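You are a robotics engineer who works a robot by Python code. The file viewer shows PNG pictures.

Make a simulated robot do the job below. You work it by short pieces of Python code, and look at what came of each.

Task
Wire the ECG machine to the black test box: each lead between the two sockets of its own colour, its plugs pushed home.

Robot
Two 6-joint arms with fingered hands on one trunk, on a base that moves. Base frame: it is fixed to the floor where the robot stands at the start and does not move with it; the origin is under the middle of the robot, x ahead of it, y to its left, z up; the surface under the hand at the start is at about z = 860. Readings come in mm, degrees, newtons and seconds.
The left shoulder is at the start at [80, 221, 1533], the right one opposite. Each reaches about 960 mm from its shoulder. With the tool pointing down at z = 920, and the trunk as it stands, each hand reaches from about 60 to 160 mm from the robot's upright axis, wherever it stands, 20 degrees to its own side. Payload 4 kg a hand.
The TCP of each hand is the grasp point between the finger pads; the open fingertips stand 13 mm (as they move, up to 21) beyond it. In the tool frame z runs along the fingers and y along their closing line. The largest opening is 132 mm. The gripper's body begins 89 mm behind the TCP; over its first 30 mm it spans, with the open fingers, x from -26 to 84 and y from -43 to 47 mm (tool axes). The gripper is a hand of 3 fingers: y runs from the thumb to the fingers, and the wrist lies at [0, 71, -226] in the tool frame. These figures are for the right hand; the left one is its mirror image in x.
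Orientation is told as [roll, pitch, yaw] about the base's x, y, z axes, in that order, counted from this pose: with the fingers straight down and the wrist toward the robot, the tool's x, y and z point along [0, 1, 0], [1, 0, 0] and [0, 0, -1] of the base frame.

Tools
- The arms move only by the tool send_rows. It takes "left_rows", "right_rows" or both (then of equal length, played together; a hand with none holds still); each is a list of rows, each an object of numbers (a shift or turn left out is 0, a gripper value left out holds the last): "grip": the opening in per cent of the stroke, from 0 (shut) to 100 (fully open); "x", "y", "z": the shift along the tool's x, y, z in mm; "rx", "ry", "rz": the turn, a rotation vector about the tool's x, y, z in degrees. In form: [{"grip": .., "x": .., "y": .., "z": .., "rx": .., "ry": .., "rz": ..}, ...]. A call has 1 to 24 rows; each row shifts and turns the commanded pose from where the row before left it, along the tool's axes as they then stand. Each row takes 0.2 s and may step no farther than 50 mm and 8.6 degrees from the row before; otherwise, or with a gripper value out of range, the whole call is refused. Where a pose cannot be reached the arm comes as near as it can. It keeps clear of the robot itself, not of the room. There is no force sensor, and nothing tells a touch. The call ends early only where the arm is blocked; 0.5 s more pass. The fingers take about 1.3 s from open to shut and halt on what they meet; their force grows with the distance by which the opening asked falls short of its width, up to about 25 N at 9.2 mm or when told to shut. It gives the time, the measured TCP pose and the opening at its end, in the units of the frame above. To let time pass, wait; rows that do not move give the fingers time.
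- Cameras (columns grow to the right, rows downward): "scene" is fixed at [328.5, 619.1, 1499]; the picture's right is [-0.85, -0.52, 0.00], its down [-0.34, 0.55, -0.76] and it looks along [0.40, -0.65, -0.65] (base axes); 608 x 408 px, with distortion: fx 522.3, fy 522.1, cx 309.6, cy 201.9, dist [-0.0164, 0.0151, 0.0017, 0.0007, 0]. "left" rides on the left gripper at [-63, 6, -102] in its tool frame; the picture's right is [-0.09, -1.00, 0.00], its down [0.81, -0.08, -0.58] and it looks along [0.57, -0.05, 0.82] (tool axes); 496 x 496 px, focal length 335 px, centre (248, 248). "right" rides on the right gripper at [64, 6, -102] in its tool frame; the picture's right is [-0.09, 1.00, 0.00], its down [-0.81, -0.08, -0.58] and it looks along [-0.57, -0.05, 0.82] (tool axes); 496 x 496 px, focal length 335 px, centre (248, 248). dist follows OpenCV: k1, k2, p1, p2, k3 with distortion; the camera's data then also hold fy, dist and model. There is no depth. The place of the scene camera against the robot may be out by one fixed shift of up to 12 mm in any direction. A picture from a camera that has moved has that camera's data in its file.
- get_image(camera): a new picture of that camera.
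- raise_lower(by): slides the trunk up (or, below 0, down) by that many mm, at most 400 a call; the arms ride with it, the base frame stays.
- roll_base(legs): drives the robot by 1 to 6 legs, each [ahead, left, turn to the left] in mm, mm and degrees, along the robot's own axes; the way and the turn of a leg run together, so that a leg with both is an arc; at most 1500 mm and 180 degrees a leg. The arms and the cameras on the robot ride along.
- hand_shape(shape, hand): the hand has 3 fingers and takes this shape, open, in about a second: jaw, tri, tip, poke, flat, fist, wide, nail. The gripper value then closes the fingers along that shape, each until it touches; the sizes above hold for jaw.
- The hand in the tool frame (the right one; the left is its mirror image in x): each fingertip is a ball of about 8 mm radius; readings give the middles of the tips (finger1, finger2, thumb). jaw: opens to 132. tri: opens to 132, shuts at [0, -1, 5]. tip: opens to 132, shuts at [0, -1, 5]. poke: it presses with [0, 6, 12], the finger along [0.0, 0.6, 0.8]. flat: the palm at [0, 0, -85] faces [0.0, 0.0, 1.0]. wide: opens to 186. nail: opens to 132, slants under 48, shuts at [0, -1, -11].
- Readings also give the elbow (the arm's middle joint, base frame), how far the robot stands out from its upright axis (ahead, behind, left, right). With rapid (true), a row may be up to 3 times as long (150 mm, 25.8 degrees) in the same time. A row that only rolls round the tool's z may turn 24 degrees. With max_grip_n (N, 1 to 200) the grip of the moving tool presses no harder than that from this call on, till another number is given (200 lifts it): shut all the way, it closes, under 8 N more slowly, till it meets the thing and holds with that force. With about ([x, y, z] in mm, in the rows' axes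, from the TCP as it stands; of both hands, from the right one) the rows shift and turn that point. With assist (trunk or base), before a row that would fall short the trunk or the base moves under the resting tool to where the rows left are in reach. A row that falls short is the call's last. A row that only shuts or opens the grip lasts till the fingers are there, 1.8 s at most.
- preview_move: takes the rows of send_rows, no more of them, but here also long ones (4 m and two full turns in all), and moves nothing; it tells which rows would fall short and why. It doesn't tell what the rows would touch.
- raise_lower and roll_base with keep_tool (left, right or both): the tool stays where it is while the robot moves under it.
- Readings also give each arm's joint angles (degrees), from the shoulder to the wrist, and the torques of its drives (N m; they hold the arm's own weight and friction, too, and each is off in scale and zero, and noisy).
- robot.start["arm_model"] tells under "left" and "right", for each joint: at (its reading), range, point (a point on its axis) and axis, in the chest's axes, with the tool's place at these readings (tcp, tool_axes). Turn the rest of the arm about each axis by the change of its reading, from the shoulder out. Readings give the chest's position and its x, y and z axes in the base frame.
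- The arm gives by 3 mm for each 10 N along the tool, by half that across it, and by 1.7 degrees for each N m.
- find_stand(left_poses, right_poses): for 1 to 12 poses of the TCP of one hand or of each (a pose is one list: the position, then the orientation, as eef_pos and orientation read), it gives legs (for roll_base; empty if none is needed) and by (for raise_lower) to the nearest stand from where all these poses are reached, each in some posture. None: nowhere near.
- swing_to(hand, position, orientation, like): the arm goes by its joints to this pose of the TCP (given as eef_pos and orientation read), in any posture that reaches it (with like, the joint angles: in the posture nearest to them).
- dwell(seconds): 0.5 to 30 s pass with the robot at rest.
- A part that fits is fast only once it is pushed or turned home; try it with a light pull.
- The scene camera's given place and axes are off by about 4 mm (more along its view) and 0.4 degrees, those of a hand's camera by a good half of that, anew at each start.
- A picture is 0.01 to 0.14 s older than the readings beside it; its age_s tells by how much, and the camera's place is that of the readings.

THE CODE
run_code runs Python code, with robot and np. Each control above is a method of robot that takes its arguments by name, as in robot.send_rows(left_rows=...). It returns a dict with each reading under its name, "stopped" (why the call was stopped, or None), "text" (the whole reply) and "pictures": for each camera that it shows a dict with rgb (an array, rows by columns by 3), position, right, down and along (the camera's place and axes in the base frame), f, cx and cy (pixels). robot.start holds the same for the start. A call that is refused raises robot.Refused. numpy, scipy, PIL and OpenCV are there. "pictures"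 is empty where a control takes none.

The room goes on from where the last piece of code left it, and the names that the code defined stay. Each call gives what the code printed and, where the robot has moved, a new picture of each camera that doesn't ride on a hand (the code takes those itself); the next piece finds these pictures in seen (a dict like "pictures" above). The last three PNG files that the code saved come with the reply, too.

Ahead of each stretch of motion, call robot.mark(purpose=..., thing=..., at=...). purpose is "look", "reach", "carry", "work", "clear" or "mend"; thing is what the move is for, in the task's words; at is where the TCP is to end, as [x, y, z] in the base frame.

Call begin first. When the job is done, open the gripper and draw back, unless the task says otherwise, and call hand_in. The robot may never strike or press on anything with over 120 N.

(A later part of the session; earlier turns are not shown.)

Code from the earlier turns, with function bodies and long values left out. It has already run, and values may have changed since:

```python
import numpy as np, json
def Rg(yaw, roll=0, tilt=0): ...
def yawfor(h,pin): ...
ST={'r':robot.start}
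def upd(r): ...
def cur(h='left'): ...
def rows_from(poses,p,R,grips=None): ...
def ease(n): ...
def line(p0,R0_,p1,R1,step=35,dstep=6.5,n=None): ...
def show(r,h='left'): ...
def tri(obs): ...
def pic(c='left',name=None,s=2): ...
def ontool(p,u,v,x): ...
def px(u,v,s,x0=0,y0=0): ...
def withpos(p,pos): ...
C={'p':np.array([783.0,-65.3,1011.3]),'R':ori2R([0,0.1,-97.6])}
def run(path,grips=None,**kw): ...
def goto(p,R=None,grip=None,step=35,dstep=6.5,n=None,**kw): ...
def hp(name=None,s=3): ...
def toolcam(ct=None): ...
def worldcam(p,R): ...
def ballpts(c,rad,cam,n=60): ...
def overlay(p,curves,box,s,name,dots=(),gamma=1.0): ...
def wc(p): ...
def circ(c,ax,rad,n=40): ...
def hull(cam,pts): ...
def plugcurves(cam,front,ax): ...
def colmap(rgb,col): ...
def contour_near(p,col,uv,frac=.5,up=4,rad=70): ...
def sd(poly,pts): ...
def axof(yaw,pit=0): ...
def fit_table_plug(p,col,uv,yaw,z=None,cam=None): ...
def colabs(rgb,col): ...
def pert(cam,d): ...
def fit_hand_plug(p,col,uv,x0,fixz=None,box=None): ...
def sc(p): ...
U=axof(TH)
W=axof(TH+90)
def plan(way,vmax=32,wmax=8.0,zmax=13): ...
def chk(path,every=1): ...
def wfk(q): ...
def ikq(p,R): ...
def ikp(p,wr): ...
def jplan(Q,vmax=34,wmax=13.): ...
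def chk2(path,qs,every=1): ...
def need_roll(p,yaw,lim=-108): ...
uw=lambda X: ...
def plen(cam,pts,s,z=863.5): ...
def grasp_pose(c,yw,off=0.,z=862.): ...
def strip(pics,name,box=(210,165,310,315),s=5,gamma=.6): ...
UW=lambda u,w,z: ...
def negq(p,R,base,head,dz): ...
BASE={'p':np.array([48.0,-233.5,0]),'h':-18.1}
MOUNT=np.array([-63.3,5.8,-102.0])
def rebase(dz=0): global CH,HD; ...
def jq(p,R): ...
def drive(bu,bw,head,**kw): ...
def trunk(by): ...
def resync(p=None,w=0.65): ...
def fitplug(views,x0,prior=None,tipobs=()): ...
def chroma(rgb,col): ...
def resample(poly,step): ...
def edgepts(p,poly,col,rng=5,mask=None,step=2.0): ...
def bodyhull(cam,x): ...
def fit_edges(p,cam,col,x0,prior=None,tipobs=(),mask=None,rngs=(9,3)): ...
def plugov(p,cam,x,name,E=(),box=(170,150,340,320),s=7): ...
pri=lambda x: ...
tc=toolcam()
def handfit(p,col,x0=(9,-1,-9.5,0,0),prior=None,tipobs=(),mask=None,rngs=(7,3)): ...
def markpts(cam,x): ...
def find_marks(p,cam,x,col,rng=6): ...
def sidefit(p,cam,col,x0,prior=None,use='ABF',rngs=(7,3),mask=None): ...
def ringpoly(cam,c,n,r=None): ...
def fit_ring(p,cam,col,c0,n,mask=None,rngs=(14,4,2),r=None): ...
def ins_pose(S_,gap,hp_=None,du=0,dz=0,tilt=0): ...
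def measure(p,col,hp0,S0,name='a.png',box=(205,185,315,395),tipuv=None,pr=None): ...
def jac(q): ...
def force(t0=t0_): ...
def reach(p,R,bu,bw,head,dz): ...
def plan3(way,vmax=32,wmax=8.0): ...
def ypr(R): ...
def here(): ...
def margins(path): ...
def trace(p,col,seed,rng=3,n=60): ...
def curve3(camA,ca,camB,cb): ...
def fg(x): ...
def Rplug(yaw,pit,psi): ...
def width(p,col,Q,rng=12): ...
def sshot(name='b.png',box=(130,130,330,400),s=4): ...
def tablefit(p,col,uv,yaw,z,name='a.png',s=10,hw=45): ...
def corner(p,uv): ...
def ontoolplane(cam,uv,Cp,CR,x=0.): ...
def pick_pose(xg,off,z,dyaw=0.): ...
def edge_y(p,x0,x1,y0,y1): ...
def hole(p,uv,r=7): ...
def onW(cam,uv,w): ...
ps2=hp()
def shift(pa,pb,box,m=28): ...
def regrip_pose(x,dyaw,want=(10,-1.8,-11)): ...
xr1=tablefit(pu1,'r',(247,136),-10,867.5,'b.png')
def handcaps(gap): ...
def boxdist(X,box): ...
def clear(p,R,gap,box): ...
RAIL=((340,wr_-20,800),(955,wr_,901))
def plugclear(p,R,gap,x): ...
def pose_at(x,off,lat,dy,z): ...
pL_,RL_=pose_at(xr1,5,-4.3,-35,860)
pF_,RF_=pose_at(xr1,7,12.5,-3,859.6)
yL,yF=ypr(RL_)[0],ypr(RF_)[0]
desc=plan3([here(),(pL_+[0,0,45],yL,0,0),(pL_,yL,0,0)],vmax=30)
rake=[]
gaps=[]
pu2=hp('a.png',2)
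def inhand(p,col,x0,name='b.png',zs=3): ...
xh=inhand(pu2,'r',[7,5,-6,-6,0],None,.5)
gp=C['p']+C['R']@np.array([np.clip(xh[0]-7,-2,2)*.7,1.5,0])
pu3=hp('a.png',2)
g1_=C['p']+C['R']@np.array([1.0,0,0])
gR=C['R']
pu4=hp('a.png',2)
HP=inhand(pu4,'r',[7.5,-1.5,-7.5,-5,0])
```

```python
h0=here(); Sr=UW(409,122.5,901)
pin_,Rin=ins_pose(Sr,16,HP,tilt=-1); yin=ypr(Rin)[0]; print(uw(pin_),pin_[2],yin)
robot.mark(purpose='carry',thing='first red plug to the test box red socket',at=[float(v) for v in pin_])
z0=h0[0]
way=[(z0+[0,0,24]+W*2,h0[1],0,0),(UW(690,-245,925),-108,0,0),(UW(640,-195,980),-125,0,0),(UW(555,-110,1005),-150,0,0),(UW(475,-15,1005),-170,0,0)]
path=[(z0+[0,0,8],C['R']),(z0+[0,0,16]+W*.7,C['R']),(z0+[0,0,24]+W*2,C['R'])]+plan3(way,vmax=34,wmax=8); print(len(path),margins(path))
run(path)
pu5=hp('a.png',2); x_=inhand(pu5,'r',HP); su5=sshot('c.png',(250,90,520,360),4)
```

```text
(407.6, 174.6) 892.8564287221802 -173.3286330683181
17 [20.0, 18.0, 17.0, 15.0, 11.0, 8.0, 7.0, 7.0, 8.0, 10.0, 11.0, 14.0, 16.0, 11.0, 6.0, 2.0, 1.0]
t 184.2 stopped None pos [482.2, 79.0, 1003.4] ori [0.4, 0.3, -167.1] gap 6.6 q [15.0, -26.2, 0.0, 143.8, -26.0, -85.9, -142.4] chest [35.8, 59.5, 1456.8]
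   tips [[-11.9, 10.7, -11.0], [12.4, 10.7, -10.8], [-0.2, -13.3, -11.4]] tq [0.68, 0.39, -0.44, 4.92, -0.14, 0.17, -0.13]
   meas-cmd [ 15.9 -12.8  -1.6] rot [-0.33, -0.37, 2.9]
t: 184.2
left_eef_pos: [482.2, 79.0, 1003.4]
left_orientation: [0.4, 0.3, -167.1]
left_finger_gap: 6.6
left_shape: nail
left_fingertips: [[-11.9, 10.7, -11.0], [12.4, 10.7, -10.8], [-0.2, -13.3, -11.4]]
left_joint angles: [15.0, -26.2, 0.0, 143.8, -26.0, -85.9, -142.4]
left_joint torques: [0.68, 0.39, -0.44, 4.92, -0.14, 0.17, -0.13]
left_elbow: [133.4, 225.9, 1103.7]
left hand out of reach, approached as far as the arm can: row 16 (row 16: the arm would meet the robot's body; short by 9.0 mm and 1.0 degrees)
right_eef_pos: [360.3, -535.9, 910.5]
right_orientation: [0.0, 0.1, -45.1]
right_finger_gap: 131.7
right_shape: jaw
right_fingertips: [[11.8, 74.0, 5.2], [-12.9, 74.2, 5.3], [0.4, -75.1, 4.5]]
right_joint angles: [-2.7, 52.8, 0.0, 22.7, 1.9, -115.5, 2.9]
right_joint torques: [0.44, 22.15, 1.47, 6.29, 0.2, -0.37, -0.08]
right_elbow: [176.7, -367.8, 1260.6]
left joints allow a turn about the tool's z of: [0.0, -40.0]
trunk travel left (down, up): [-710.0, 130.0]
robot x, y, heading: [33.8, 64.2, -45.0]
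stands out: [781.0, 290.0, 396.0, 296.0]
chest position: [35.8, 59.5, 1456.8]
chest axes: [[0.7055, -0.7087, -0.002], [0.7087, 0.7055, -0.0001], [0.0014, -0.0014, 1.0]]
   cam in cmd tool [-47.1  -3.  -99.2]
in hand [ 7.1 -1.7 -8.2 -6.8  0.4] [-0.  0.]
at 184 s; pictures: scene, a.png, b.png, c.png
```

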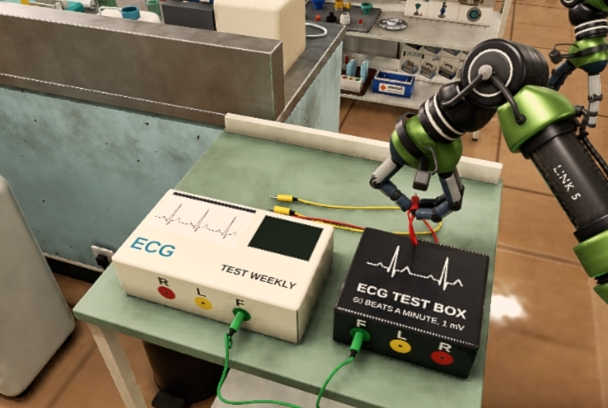

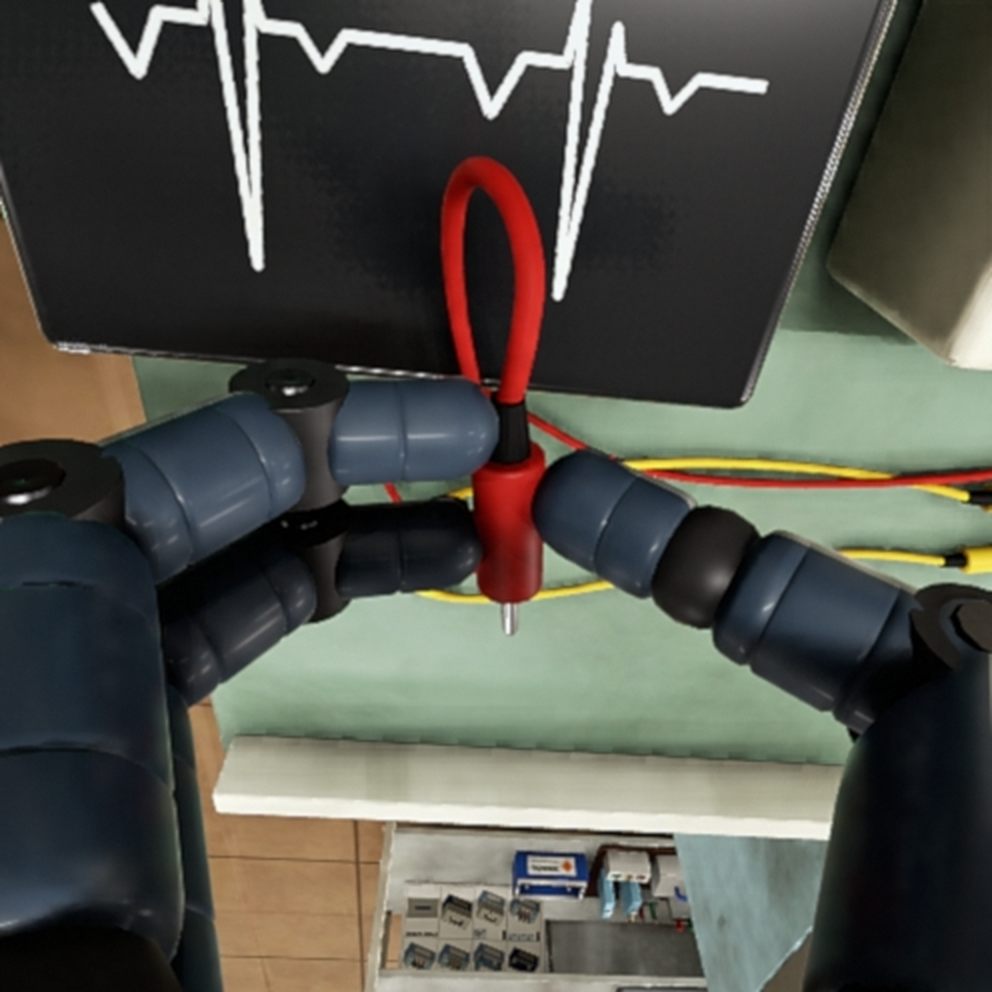

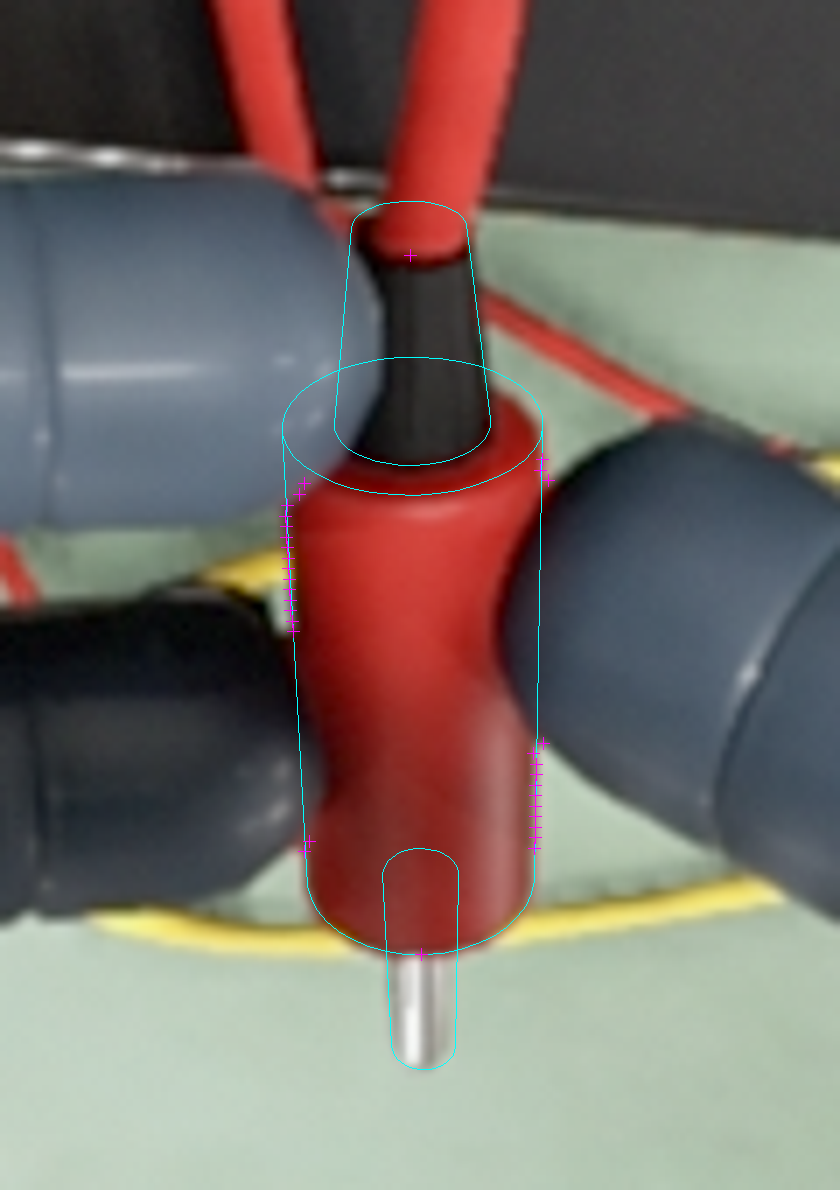

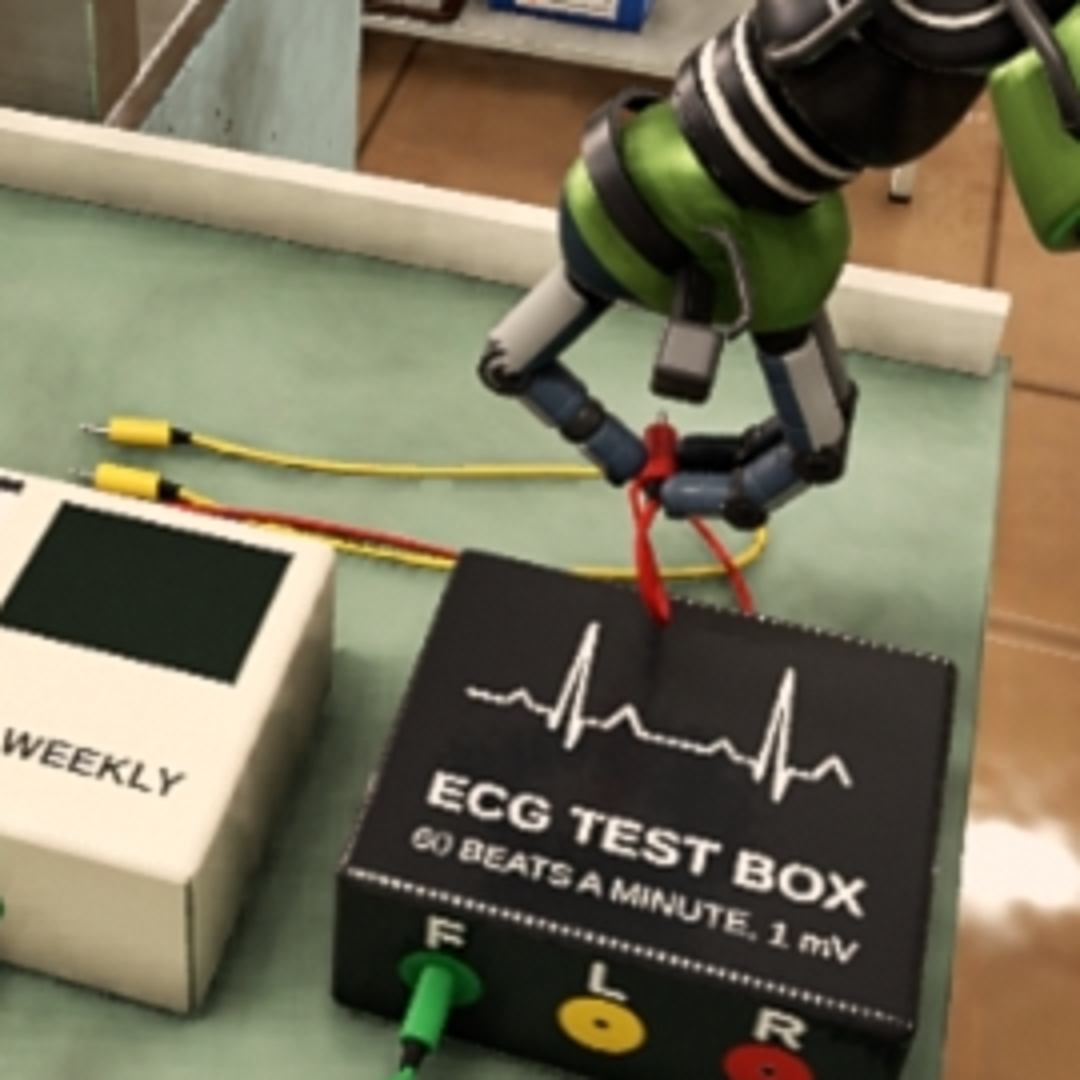

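```python
def hardsync():
    p,R=cur(); cam=robot.get_image(camera='left')['pictures']['left']
    y=ypr(R); y0=ypr(C['R']); Rn=Rg(y[0],y0[1],y0[2])
    C['p']=.35*(p-[1.3,-.7,.7])+.65*(cam['position']-Rn@MOUNT); C['R']=Rn; print('sync',uw(C['p']),C['p'][2],ypr(Rn))
hardsync()
def prev(poses,bu,bw):
    d=bu*U+bw*W-BASE['p']; path=[]; p0,R0_=C['p'],C['R']
    for p,R in poses: path+=[(p-d,R)]
    r=robot.preview_move(left_rows=rows_from(path,C['p'],C['R'],None)); return r['text']
Rq=Rg(-173.5,0,-1)
for bu,bw in [(3,262),(-30,262),(-60,262)]:
    print(bu,bw,prev([(UW(450,182,950),Rq),(UW(440,180,905),Rq),(UW(408,174,893),Rq),(UW(408,145,893),Rq),(UW(408,160,890),Rg(-179)),(UW(408,145,890),Rg(-179)),(UW(410,160,975),Rg(-174))],bu,bw)[:600]); print()
```

```text
sync (486.3, -31.0) 1002.375 [-167.1    0.     0. ]
3 262 left hand would fall short: row 1, 2 (row 1: the arm would meet the robot's body; short by 51.0 mm and 6.0 degrees; another posture of the arm reaches the last pose; with assist the robot looks for a place from which the rows are in reach)
left fingertips at the last pose, as now bent (base frame): [[440.0, 68.0, 987.0], [441.0, 44.0, 988.0], [464.0, 58.0, 989.0]]

-30 262 left hand would fall short: row 1, 2, 3, 5 (row 1: the arm would meet the robot's body; short by 64.0 mm and 6.0 degrees; another posture of the arm reaches the last pose; with assist the robot looks for a place from which the rows are in reach)
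left fingertips at the last pose, as now bent (base frame): [[472.0, 75.0, 988.0], [474.0, 51.0, 988.0], [496.0, 66.0, 989.0]]

-60 262 left hand would fall short: row 1, 2, 3, 5, 6, 7 (row 1: the arm would meet the robot's body; short by 85.0 mm and 6.0 degrees; the last pose is in reach with the trunk moved by -50.0 mm; with assist the robot looks for a place from which the rows are in reach)
left fingertips at the last pose, as now bent (base frame): [[501.0, 82.0, 988.0], [503.0, 58.0, 988.0], [525.0, 72.0, 989.0]]
at 184 s; pictures: scene
```

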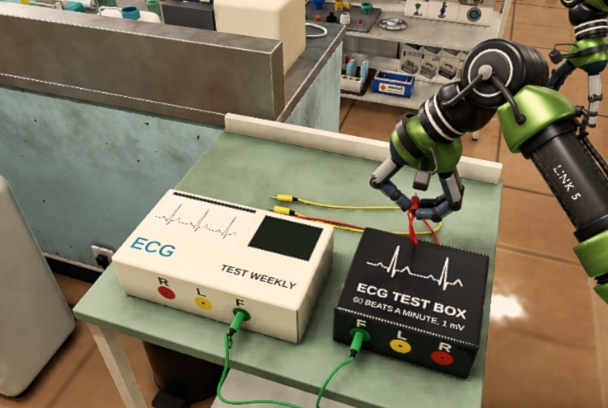

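```python
safe=(C['p']+U*60-W*60-[0,0,20],Rg(-160))
def ok(p,R):
    t=robot.preview_move(left_rows=rows_from([safe,(p,R)],C['p'],C['R'],None))['text']; return 'fall short' not in t
print(ok(*safe))
for yaw in (-173,-179):
  for z in (892,960):
    for ru in (365,405,445,485):
        o=[]
        for rw in (-160,-130,-100,-70,-40):
            p=BASE['p']+UW(ru,rw,z); q,m=jq(p,Rg(yaw)); o.append(('ok ' if ok(p,Rg(yaw)) else 'NO ')+'%d/%d'%(q[0],q[1]) if m>-50 else 'nan')
        print(yaw,z,ru,o)
```

```text
True
-173 892 365 ['ok -13/-26', 'ok -10/-31', 'ok -6/-36', 'ok -1/-40', 'NO 7/-45']
-173 892 405 ['ok -3/-24', 'ok 0/-28', 'ok 5/-32', 'NO 12/-36', 'NO 21/-40']
-173 892 445 ['ok 4/-20', 'ok 8/-24', 'NO 14/-28', 'NO 21/-31', 'NO 29/-34']
-173 892 485 ['ok 11/-16', 'ok 15/-20', 'NO 21/-23', 'NO 27/-26', 'NO 35/-28']
-173 960 365 ['ok -13/-25', 'ok -10/-30', 'ok -6/-35', 'ok -1/-40', 'NO 7/-45']
-173 960 405 ['ok -3/-22', 'ok 0/-26', 'ok 5/-31', 'NO 12/-35', 'NO 21/-39']
-173 960 445 ['ok 4/-18', 'ok 8/-22', 'ok 14/-26', 'NO 21/-30', 'NO 29/-33']
-173 960 485 ['ok 11/-14', 'ok 15/-18', 'ok 21/-21', 'NO 27/-24', 'NO 35/-26']
-179 892 365 ['ok -12/-27', 'ok -9/-32', 'ok -5/-37', 'ok 1/-41', 'NO 10/-46']
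-179 892 405 ['ok -2/-25', 'ok 1/-29', 'ok 7/-33', 'NO 14/-37', 'NO 24/-40']
-179 892 445 ['ok 5/-21', 'ok 10/-25', 'NO 16/-28', 'NO 23/-32', 'NO 32/-34']
-179 892 485 ['ok 12/-17', 'ok 17/-20', 'NO 22/-23', 'NO 29/-26', 'NO 37/-28']
-179 960 365 ['ok -12/-26', 'ok -9/-31', 'ok -5/-36', 'ok 1/-41', 'NO 10/-46']
-179 960 405 ['ok -2/-23', 'ok 1/-27', 'ok 7/-32', 'NO 14/-36', 'NO 24/-40']
-179 960 445 ['ok 5/-19', 'ok 10/-23', 'NO 16/-27', 'NO 23/-30', 'NO 32/-33']
-179 960 485 ['ok 12/-15', 'ok 17/-18', 'ok 22/-21', 'NO 29/-24', 'NO 37/-26']
at 184 s; pictures: scene
```

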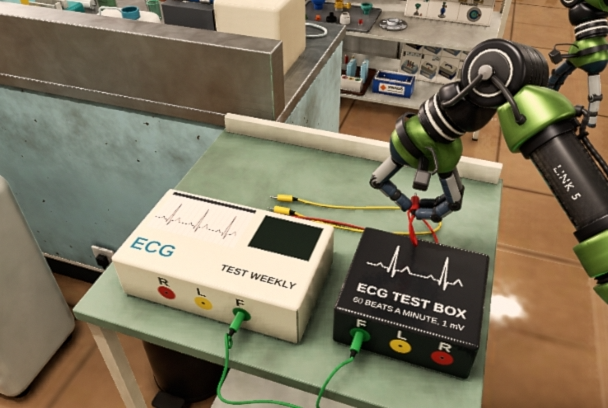

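```python
r=drive(38,303,BASE['h'])
pu6=hp('a.png',2); x_=inhand(pu6,'r',x_); su6=sshot('c.png',(250,130,520,400),4); print(uw(C['p']),uw(BASE['p']))
```

```text
t 186.8 stopped None pos [419.3, 314.1, 1002.1] ori [0.2, 0.3, -167.1] gap 6.5 q [14.9, -26.1, 0.0, 143.7, -26.1, -86.0, -142.3] chest [-28.0, 295.9, 1456.9]
   tips [[-11.9, 10.7, -11.0], [12.4, 10.7, -10.8], [-0.2, -13.3, -11.4]] tq [0.55, -1.18, -0.63, 5.27, -0.24, 0.18, -0.16]
   base [-30.5, 299.4, -45.3] (37.4, 298.6)
rebase [[ 2.5 -1.9  0. ]
 [-0.6 -0.1 -1. ]
 [-0.9  1.  -0.6]
 [-0.9  1.  -0.6]] 0.08596291038846778
   cam in cmd tool [ -64.5    6.6 -101.4]
in hand [ 6.5 -1.8 -9.  -7.7 -0.9] [ 0. -0.]
(478.5, 213.1) (35.4, 301.0)
at 187 s; pictures: scene, a.png, b.png, c.png
```

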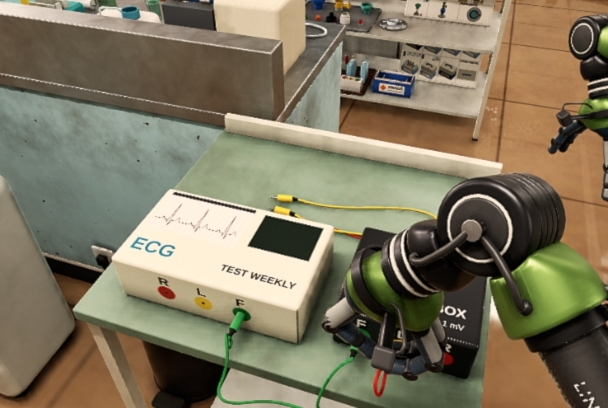

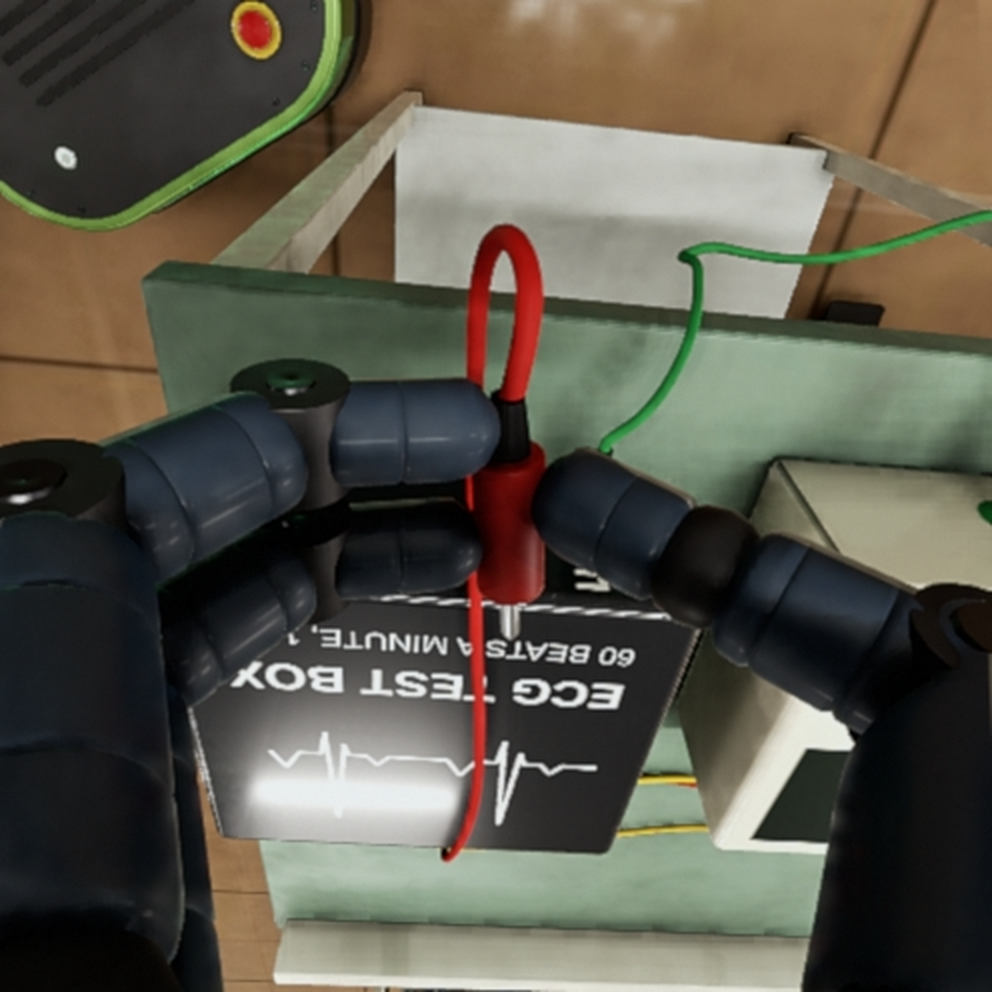

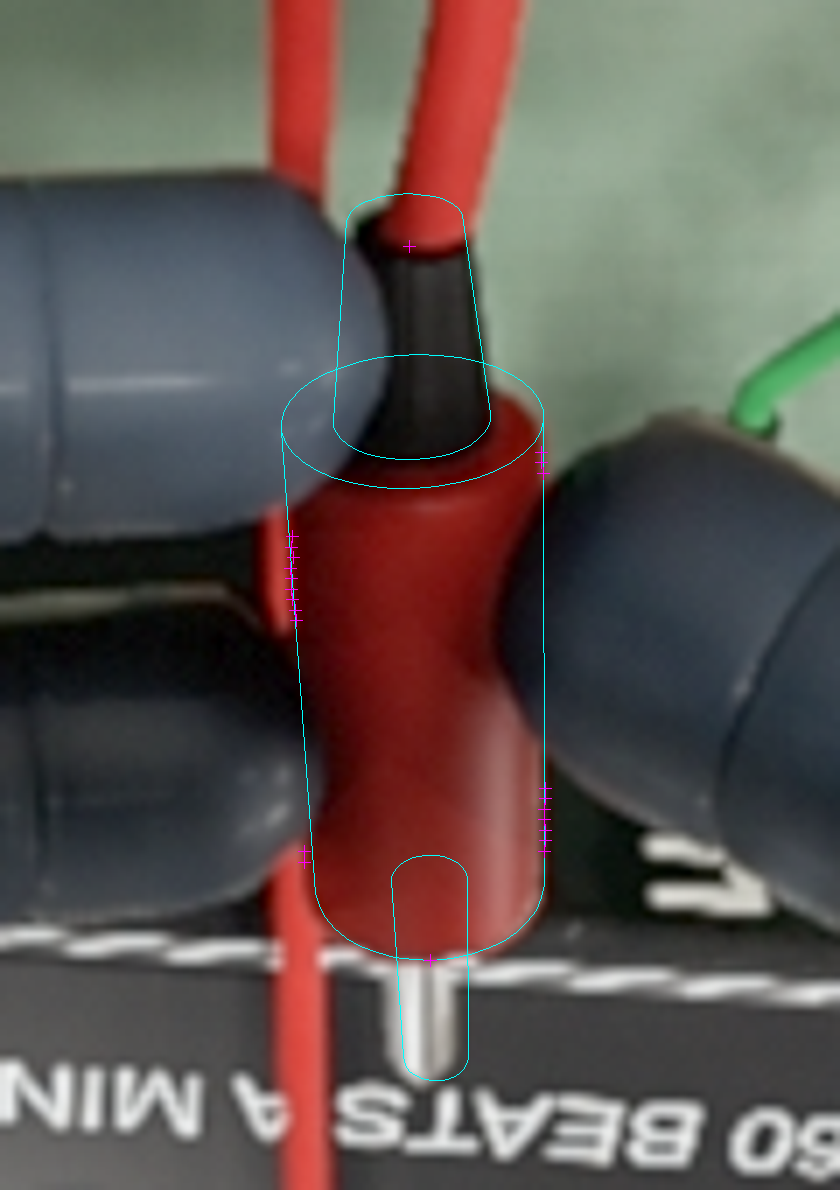

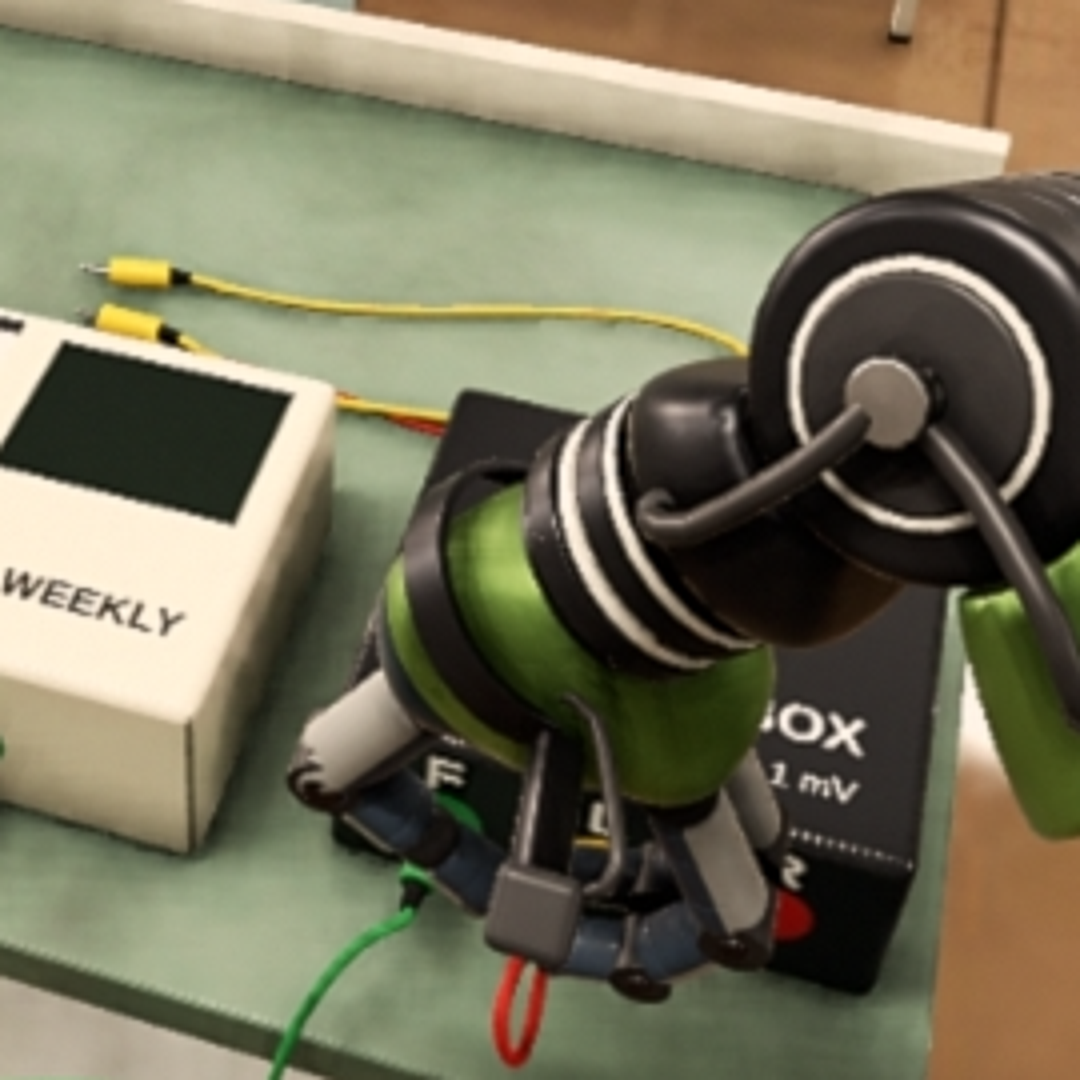

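```python
HP=np.array([7,-1.7,-8.4,-6.8,0.]); Sr=UW(409,122.5,901)
pin_,Rin=ins_pose(Sr,14,HP,tilt=0); yin=ypr(Rin)[0]; print(uw(pin_),pin_[2],yin)
way=[here(),(UW(466,190,975),-167.5,0,0),(UW(440,183,932),-171,0,0),(UW(415,178,902),yin,0,0),(pin_,yin,0,0)]
path=plan3(way,vmax=26); print(len(path),margins(path))
t_=robot.preview_move(left_rows=rows_from(path,C['p'],C['R'],None))['text']; print(t_[:200]); assert 'fall short' not in t_
run(path)
pv1=hp('b.png',2)
x1,S1,d1=measure(pv1,'r',HP,Sr,box=(205,175,315,405))
```

```text
(408.1, 171.7) 892.6 -173.85000000000002
8 [5.0, 7.0, 9.0, 12.0, 14.0, 15.0, 18.0, 19.0]
every row is in reach
left fingertips at the last pose, as now bent (base frame): [[349.0, 270.0, 904.0], [351.0, 246.0, 904.0], [373.0, 260.0, 905.0]]
t 189.0 stopped None pos [362.4, 258.4, 893.0] ori [0.5, 0.4, -173.9] gap 6.5 q [-8.6, -32.1, 0.0, 128.4, -35.1, -75.6, -117.3] chest [-28.5, 296.0, 1457.8]
   tips [[-11.9, 10.7, -11.0], [12.4, 10.7, -10.8], [-0.2, -13.3, -11.4]] tq [-0.24, -1.95, -0.49, 4.34, -0.33, -0.03, -0.06]
   meas-cmd [ 3.1 -0.4  0.4] rot [-0.45, -0.45, -0.05]
   cam in cmd tool [ -65.9    6.1 -100.9]
plug [ 7.2 -1.6 -8.5 -6.2 -3. ] [ 0. -0.] ring [ 46.6  -7.5 -10.5] 0.07 36 world (410.0, 124.5) 903.1 
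 hole-tip: dU 1.4 dW -11.8 dz 0.6
at 189 s; pictures: scene, b.png, a.png
```

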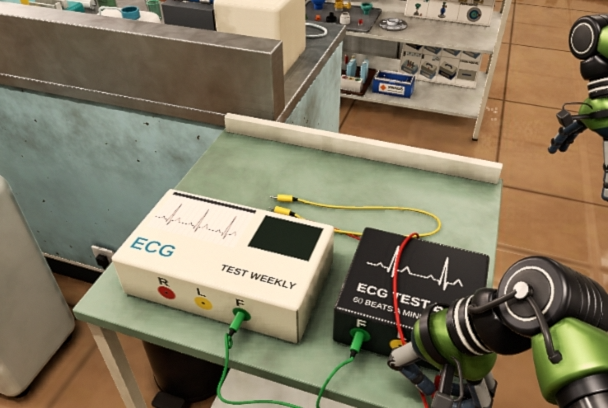

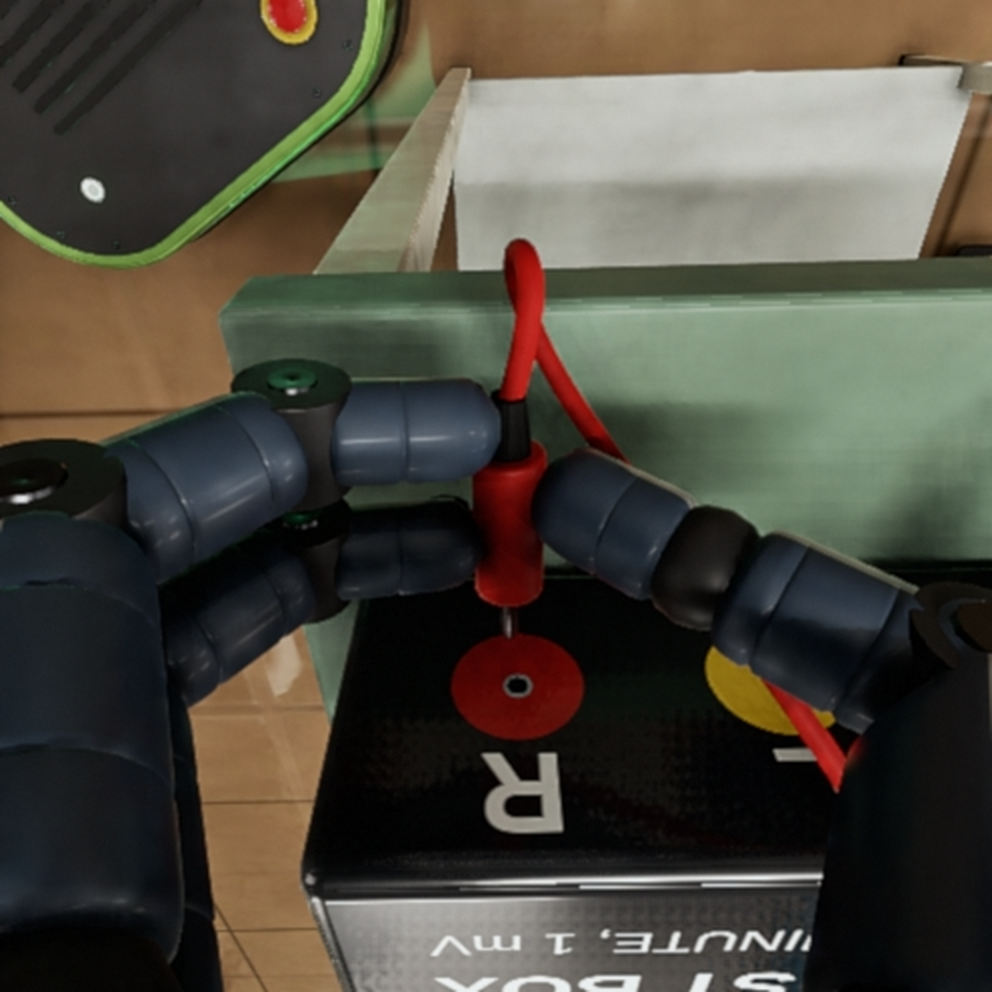

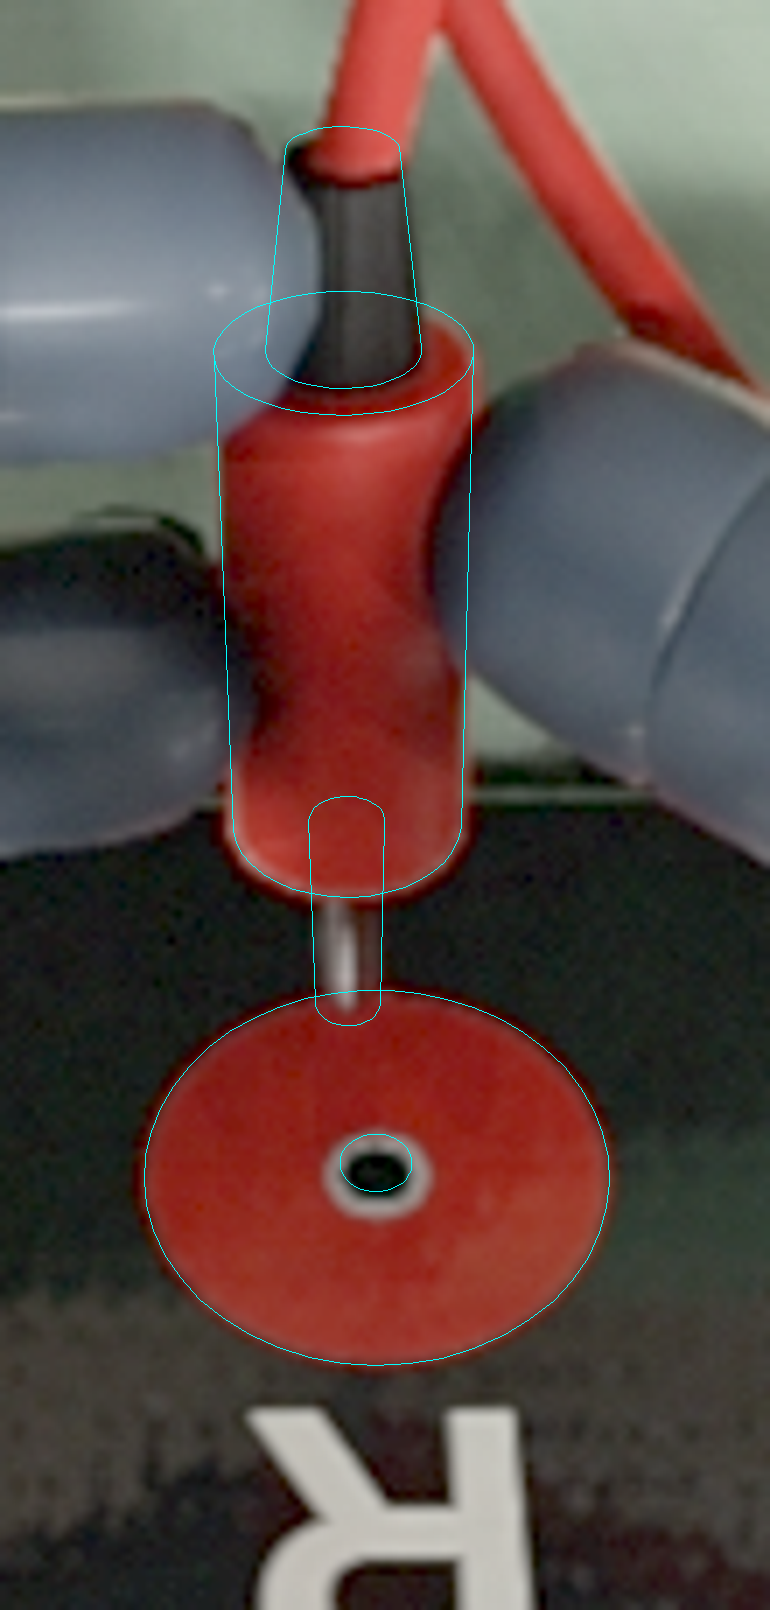

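```python
HP=x1.copy(); Sr=UW(410,123,901.8)
p_,R_=ins_pose(Sr,3,HP,tilt=-2)
robot.mark(purpose='work',thing='red plug into the test box red socket',at=[float(v) for v in p_-W*17])
goto(p_,R_,n=2)
pv2=hp()
x2_,S2,d2=measure(pv2,'r',HP,Sr,box=(205,175,315,405))
strip([ps2,pv2],'b.png',box=(212,265,302,375),s=8,gamma=.5)
```

```text
t 189.9 stopped None pos [364.2, 250.7, 893.2] ori [-1.5, 0.3, -173.4] gap 6.4 q [-10.7, -29.1, 0.0, 126.8, -36.3, -79.7, -117.1] chest [-28.4, 295.9, 1457.8]
   tips [[-11.9, 10.7, -11.0], [12.4, 10.7, -10.8], [-0.2, -13.3, -11.4]] tq [-0.77, -0.59, -0.07, 5.08, -0.34, -0.08, -0.11]
   meas-cmd [1.6 1.5 0.1] rot [-0.46, -0.36, -0.18]
   cam in cmd tool [ -64.9    5.2 -102.2]
plug [ 7.2 -1.6 -8.6 -5.9 -2.7] [-0.  0.] ring [ 37.4  -4.6 -11.3] 0.05 34 world (409.7, 123.6) 903.1 
 hole-tip: dU -0.1 dW -2.4 dz 1.4
at 190 s; pictures: scene, a.png, b.png
```

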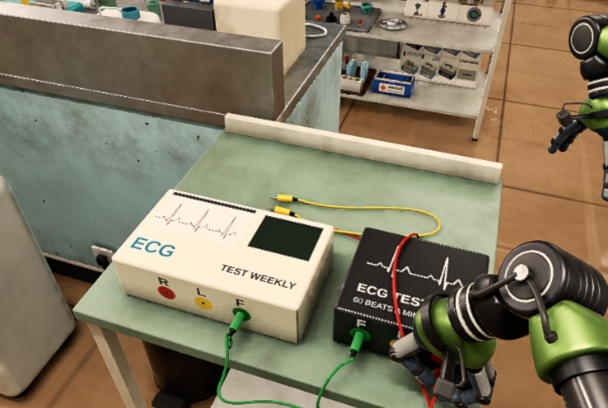

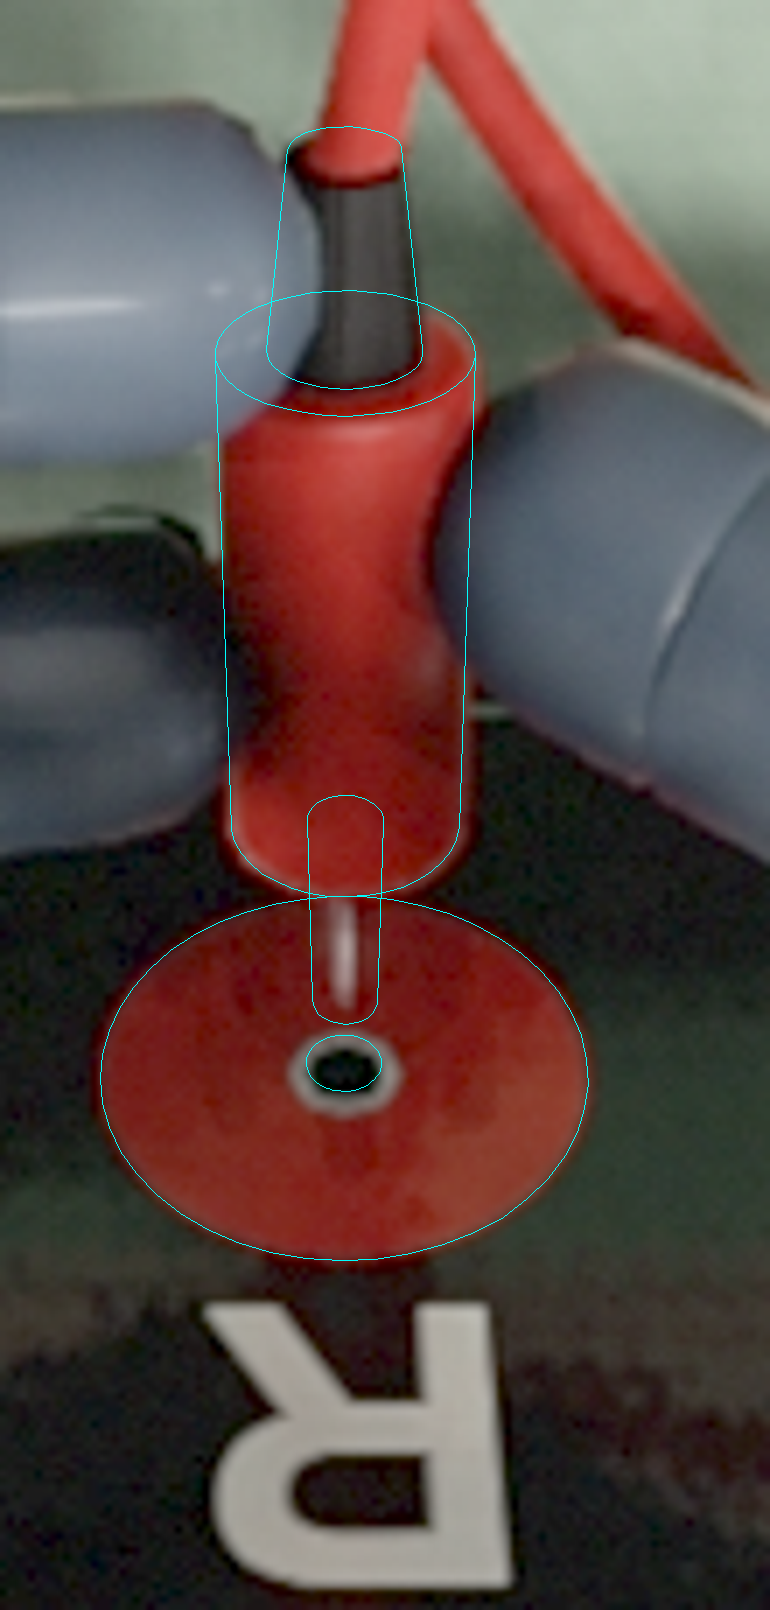

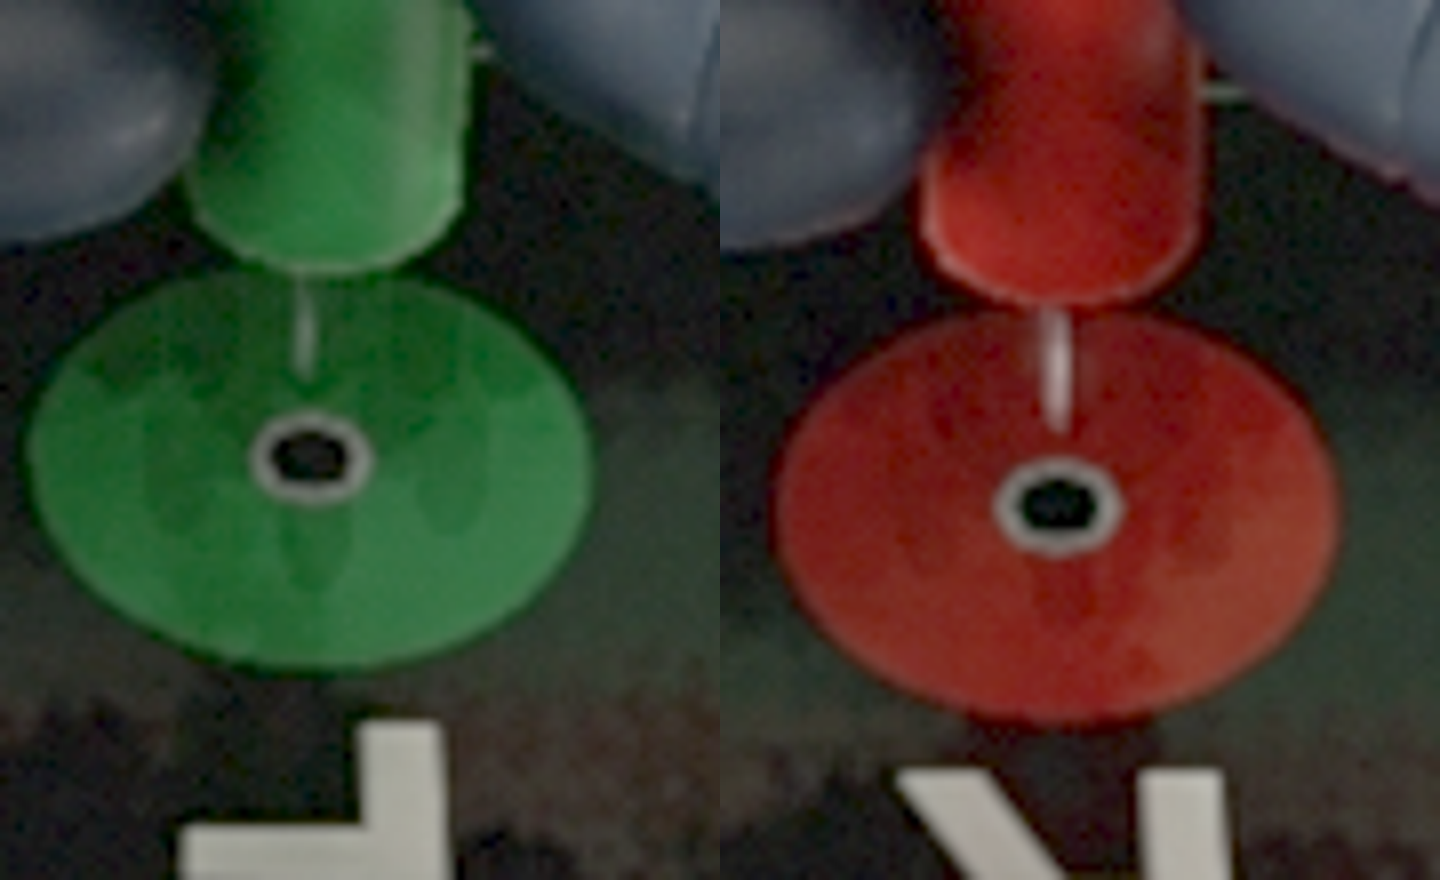

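```python
p0_=C['p']-[0,0,1.0]; R_=C['R']
J0=np.array(ST['r']['left_joint torques'])
run([(p0_-W*2,R_),(p0_-W*5,R_),(p0_-W*8,R_)])
pv3=hp(); force(J0)
strip([pv2,pv3],'a.png',box=(205,175,305,405),s=6,gamma=.5)
print('R',shift(pv2,pv3,(230,356,285,408)),'plug',shift(pv2,pv3,(240,190,276,240)))
```

```text
t 190.9 stopped None pos [364.3, 241.2, 891.8] ori [-1.5, 0.3, -173.4] gap 6.4 q [-11.7, -28.0, 0.0, 126.1, -36.6, -80.6, -116.4] chest [-28.3, 295.8, 1457.8]
   tips [[-11.9, 10.7, -11.0], [12.4, 10.7, -10.8], [-0.2, -13.3, -11.4]] tq [0.35, -0.11, -0.97, 4.49, -0.33, -0.07, -0.08]
   meas-cmd [-0.1 -0.2 -0.3] rot [-0.46, -0.36, -0.18]
   cam in cmd tool [ -65.4    6.9 -100.6]
   F(U,W,z) 3.5 -0.5 -2.6
R [  3.9 -10.1] plug [ 0.2 -0. ]
at 191 s; pictures: scene, a.png
```

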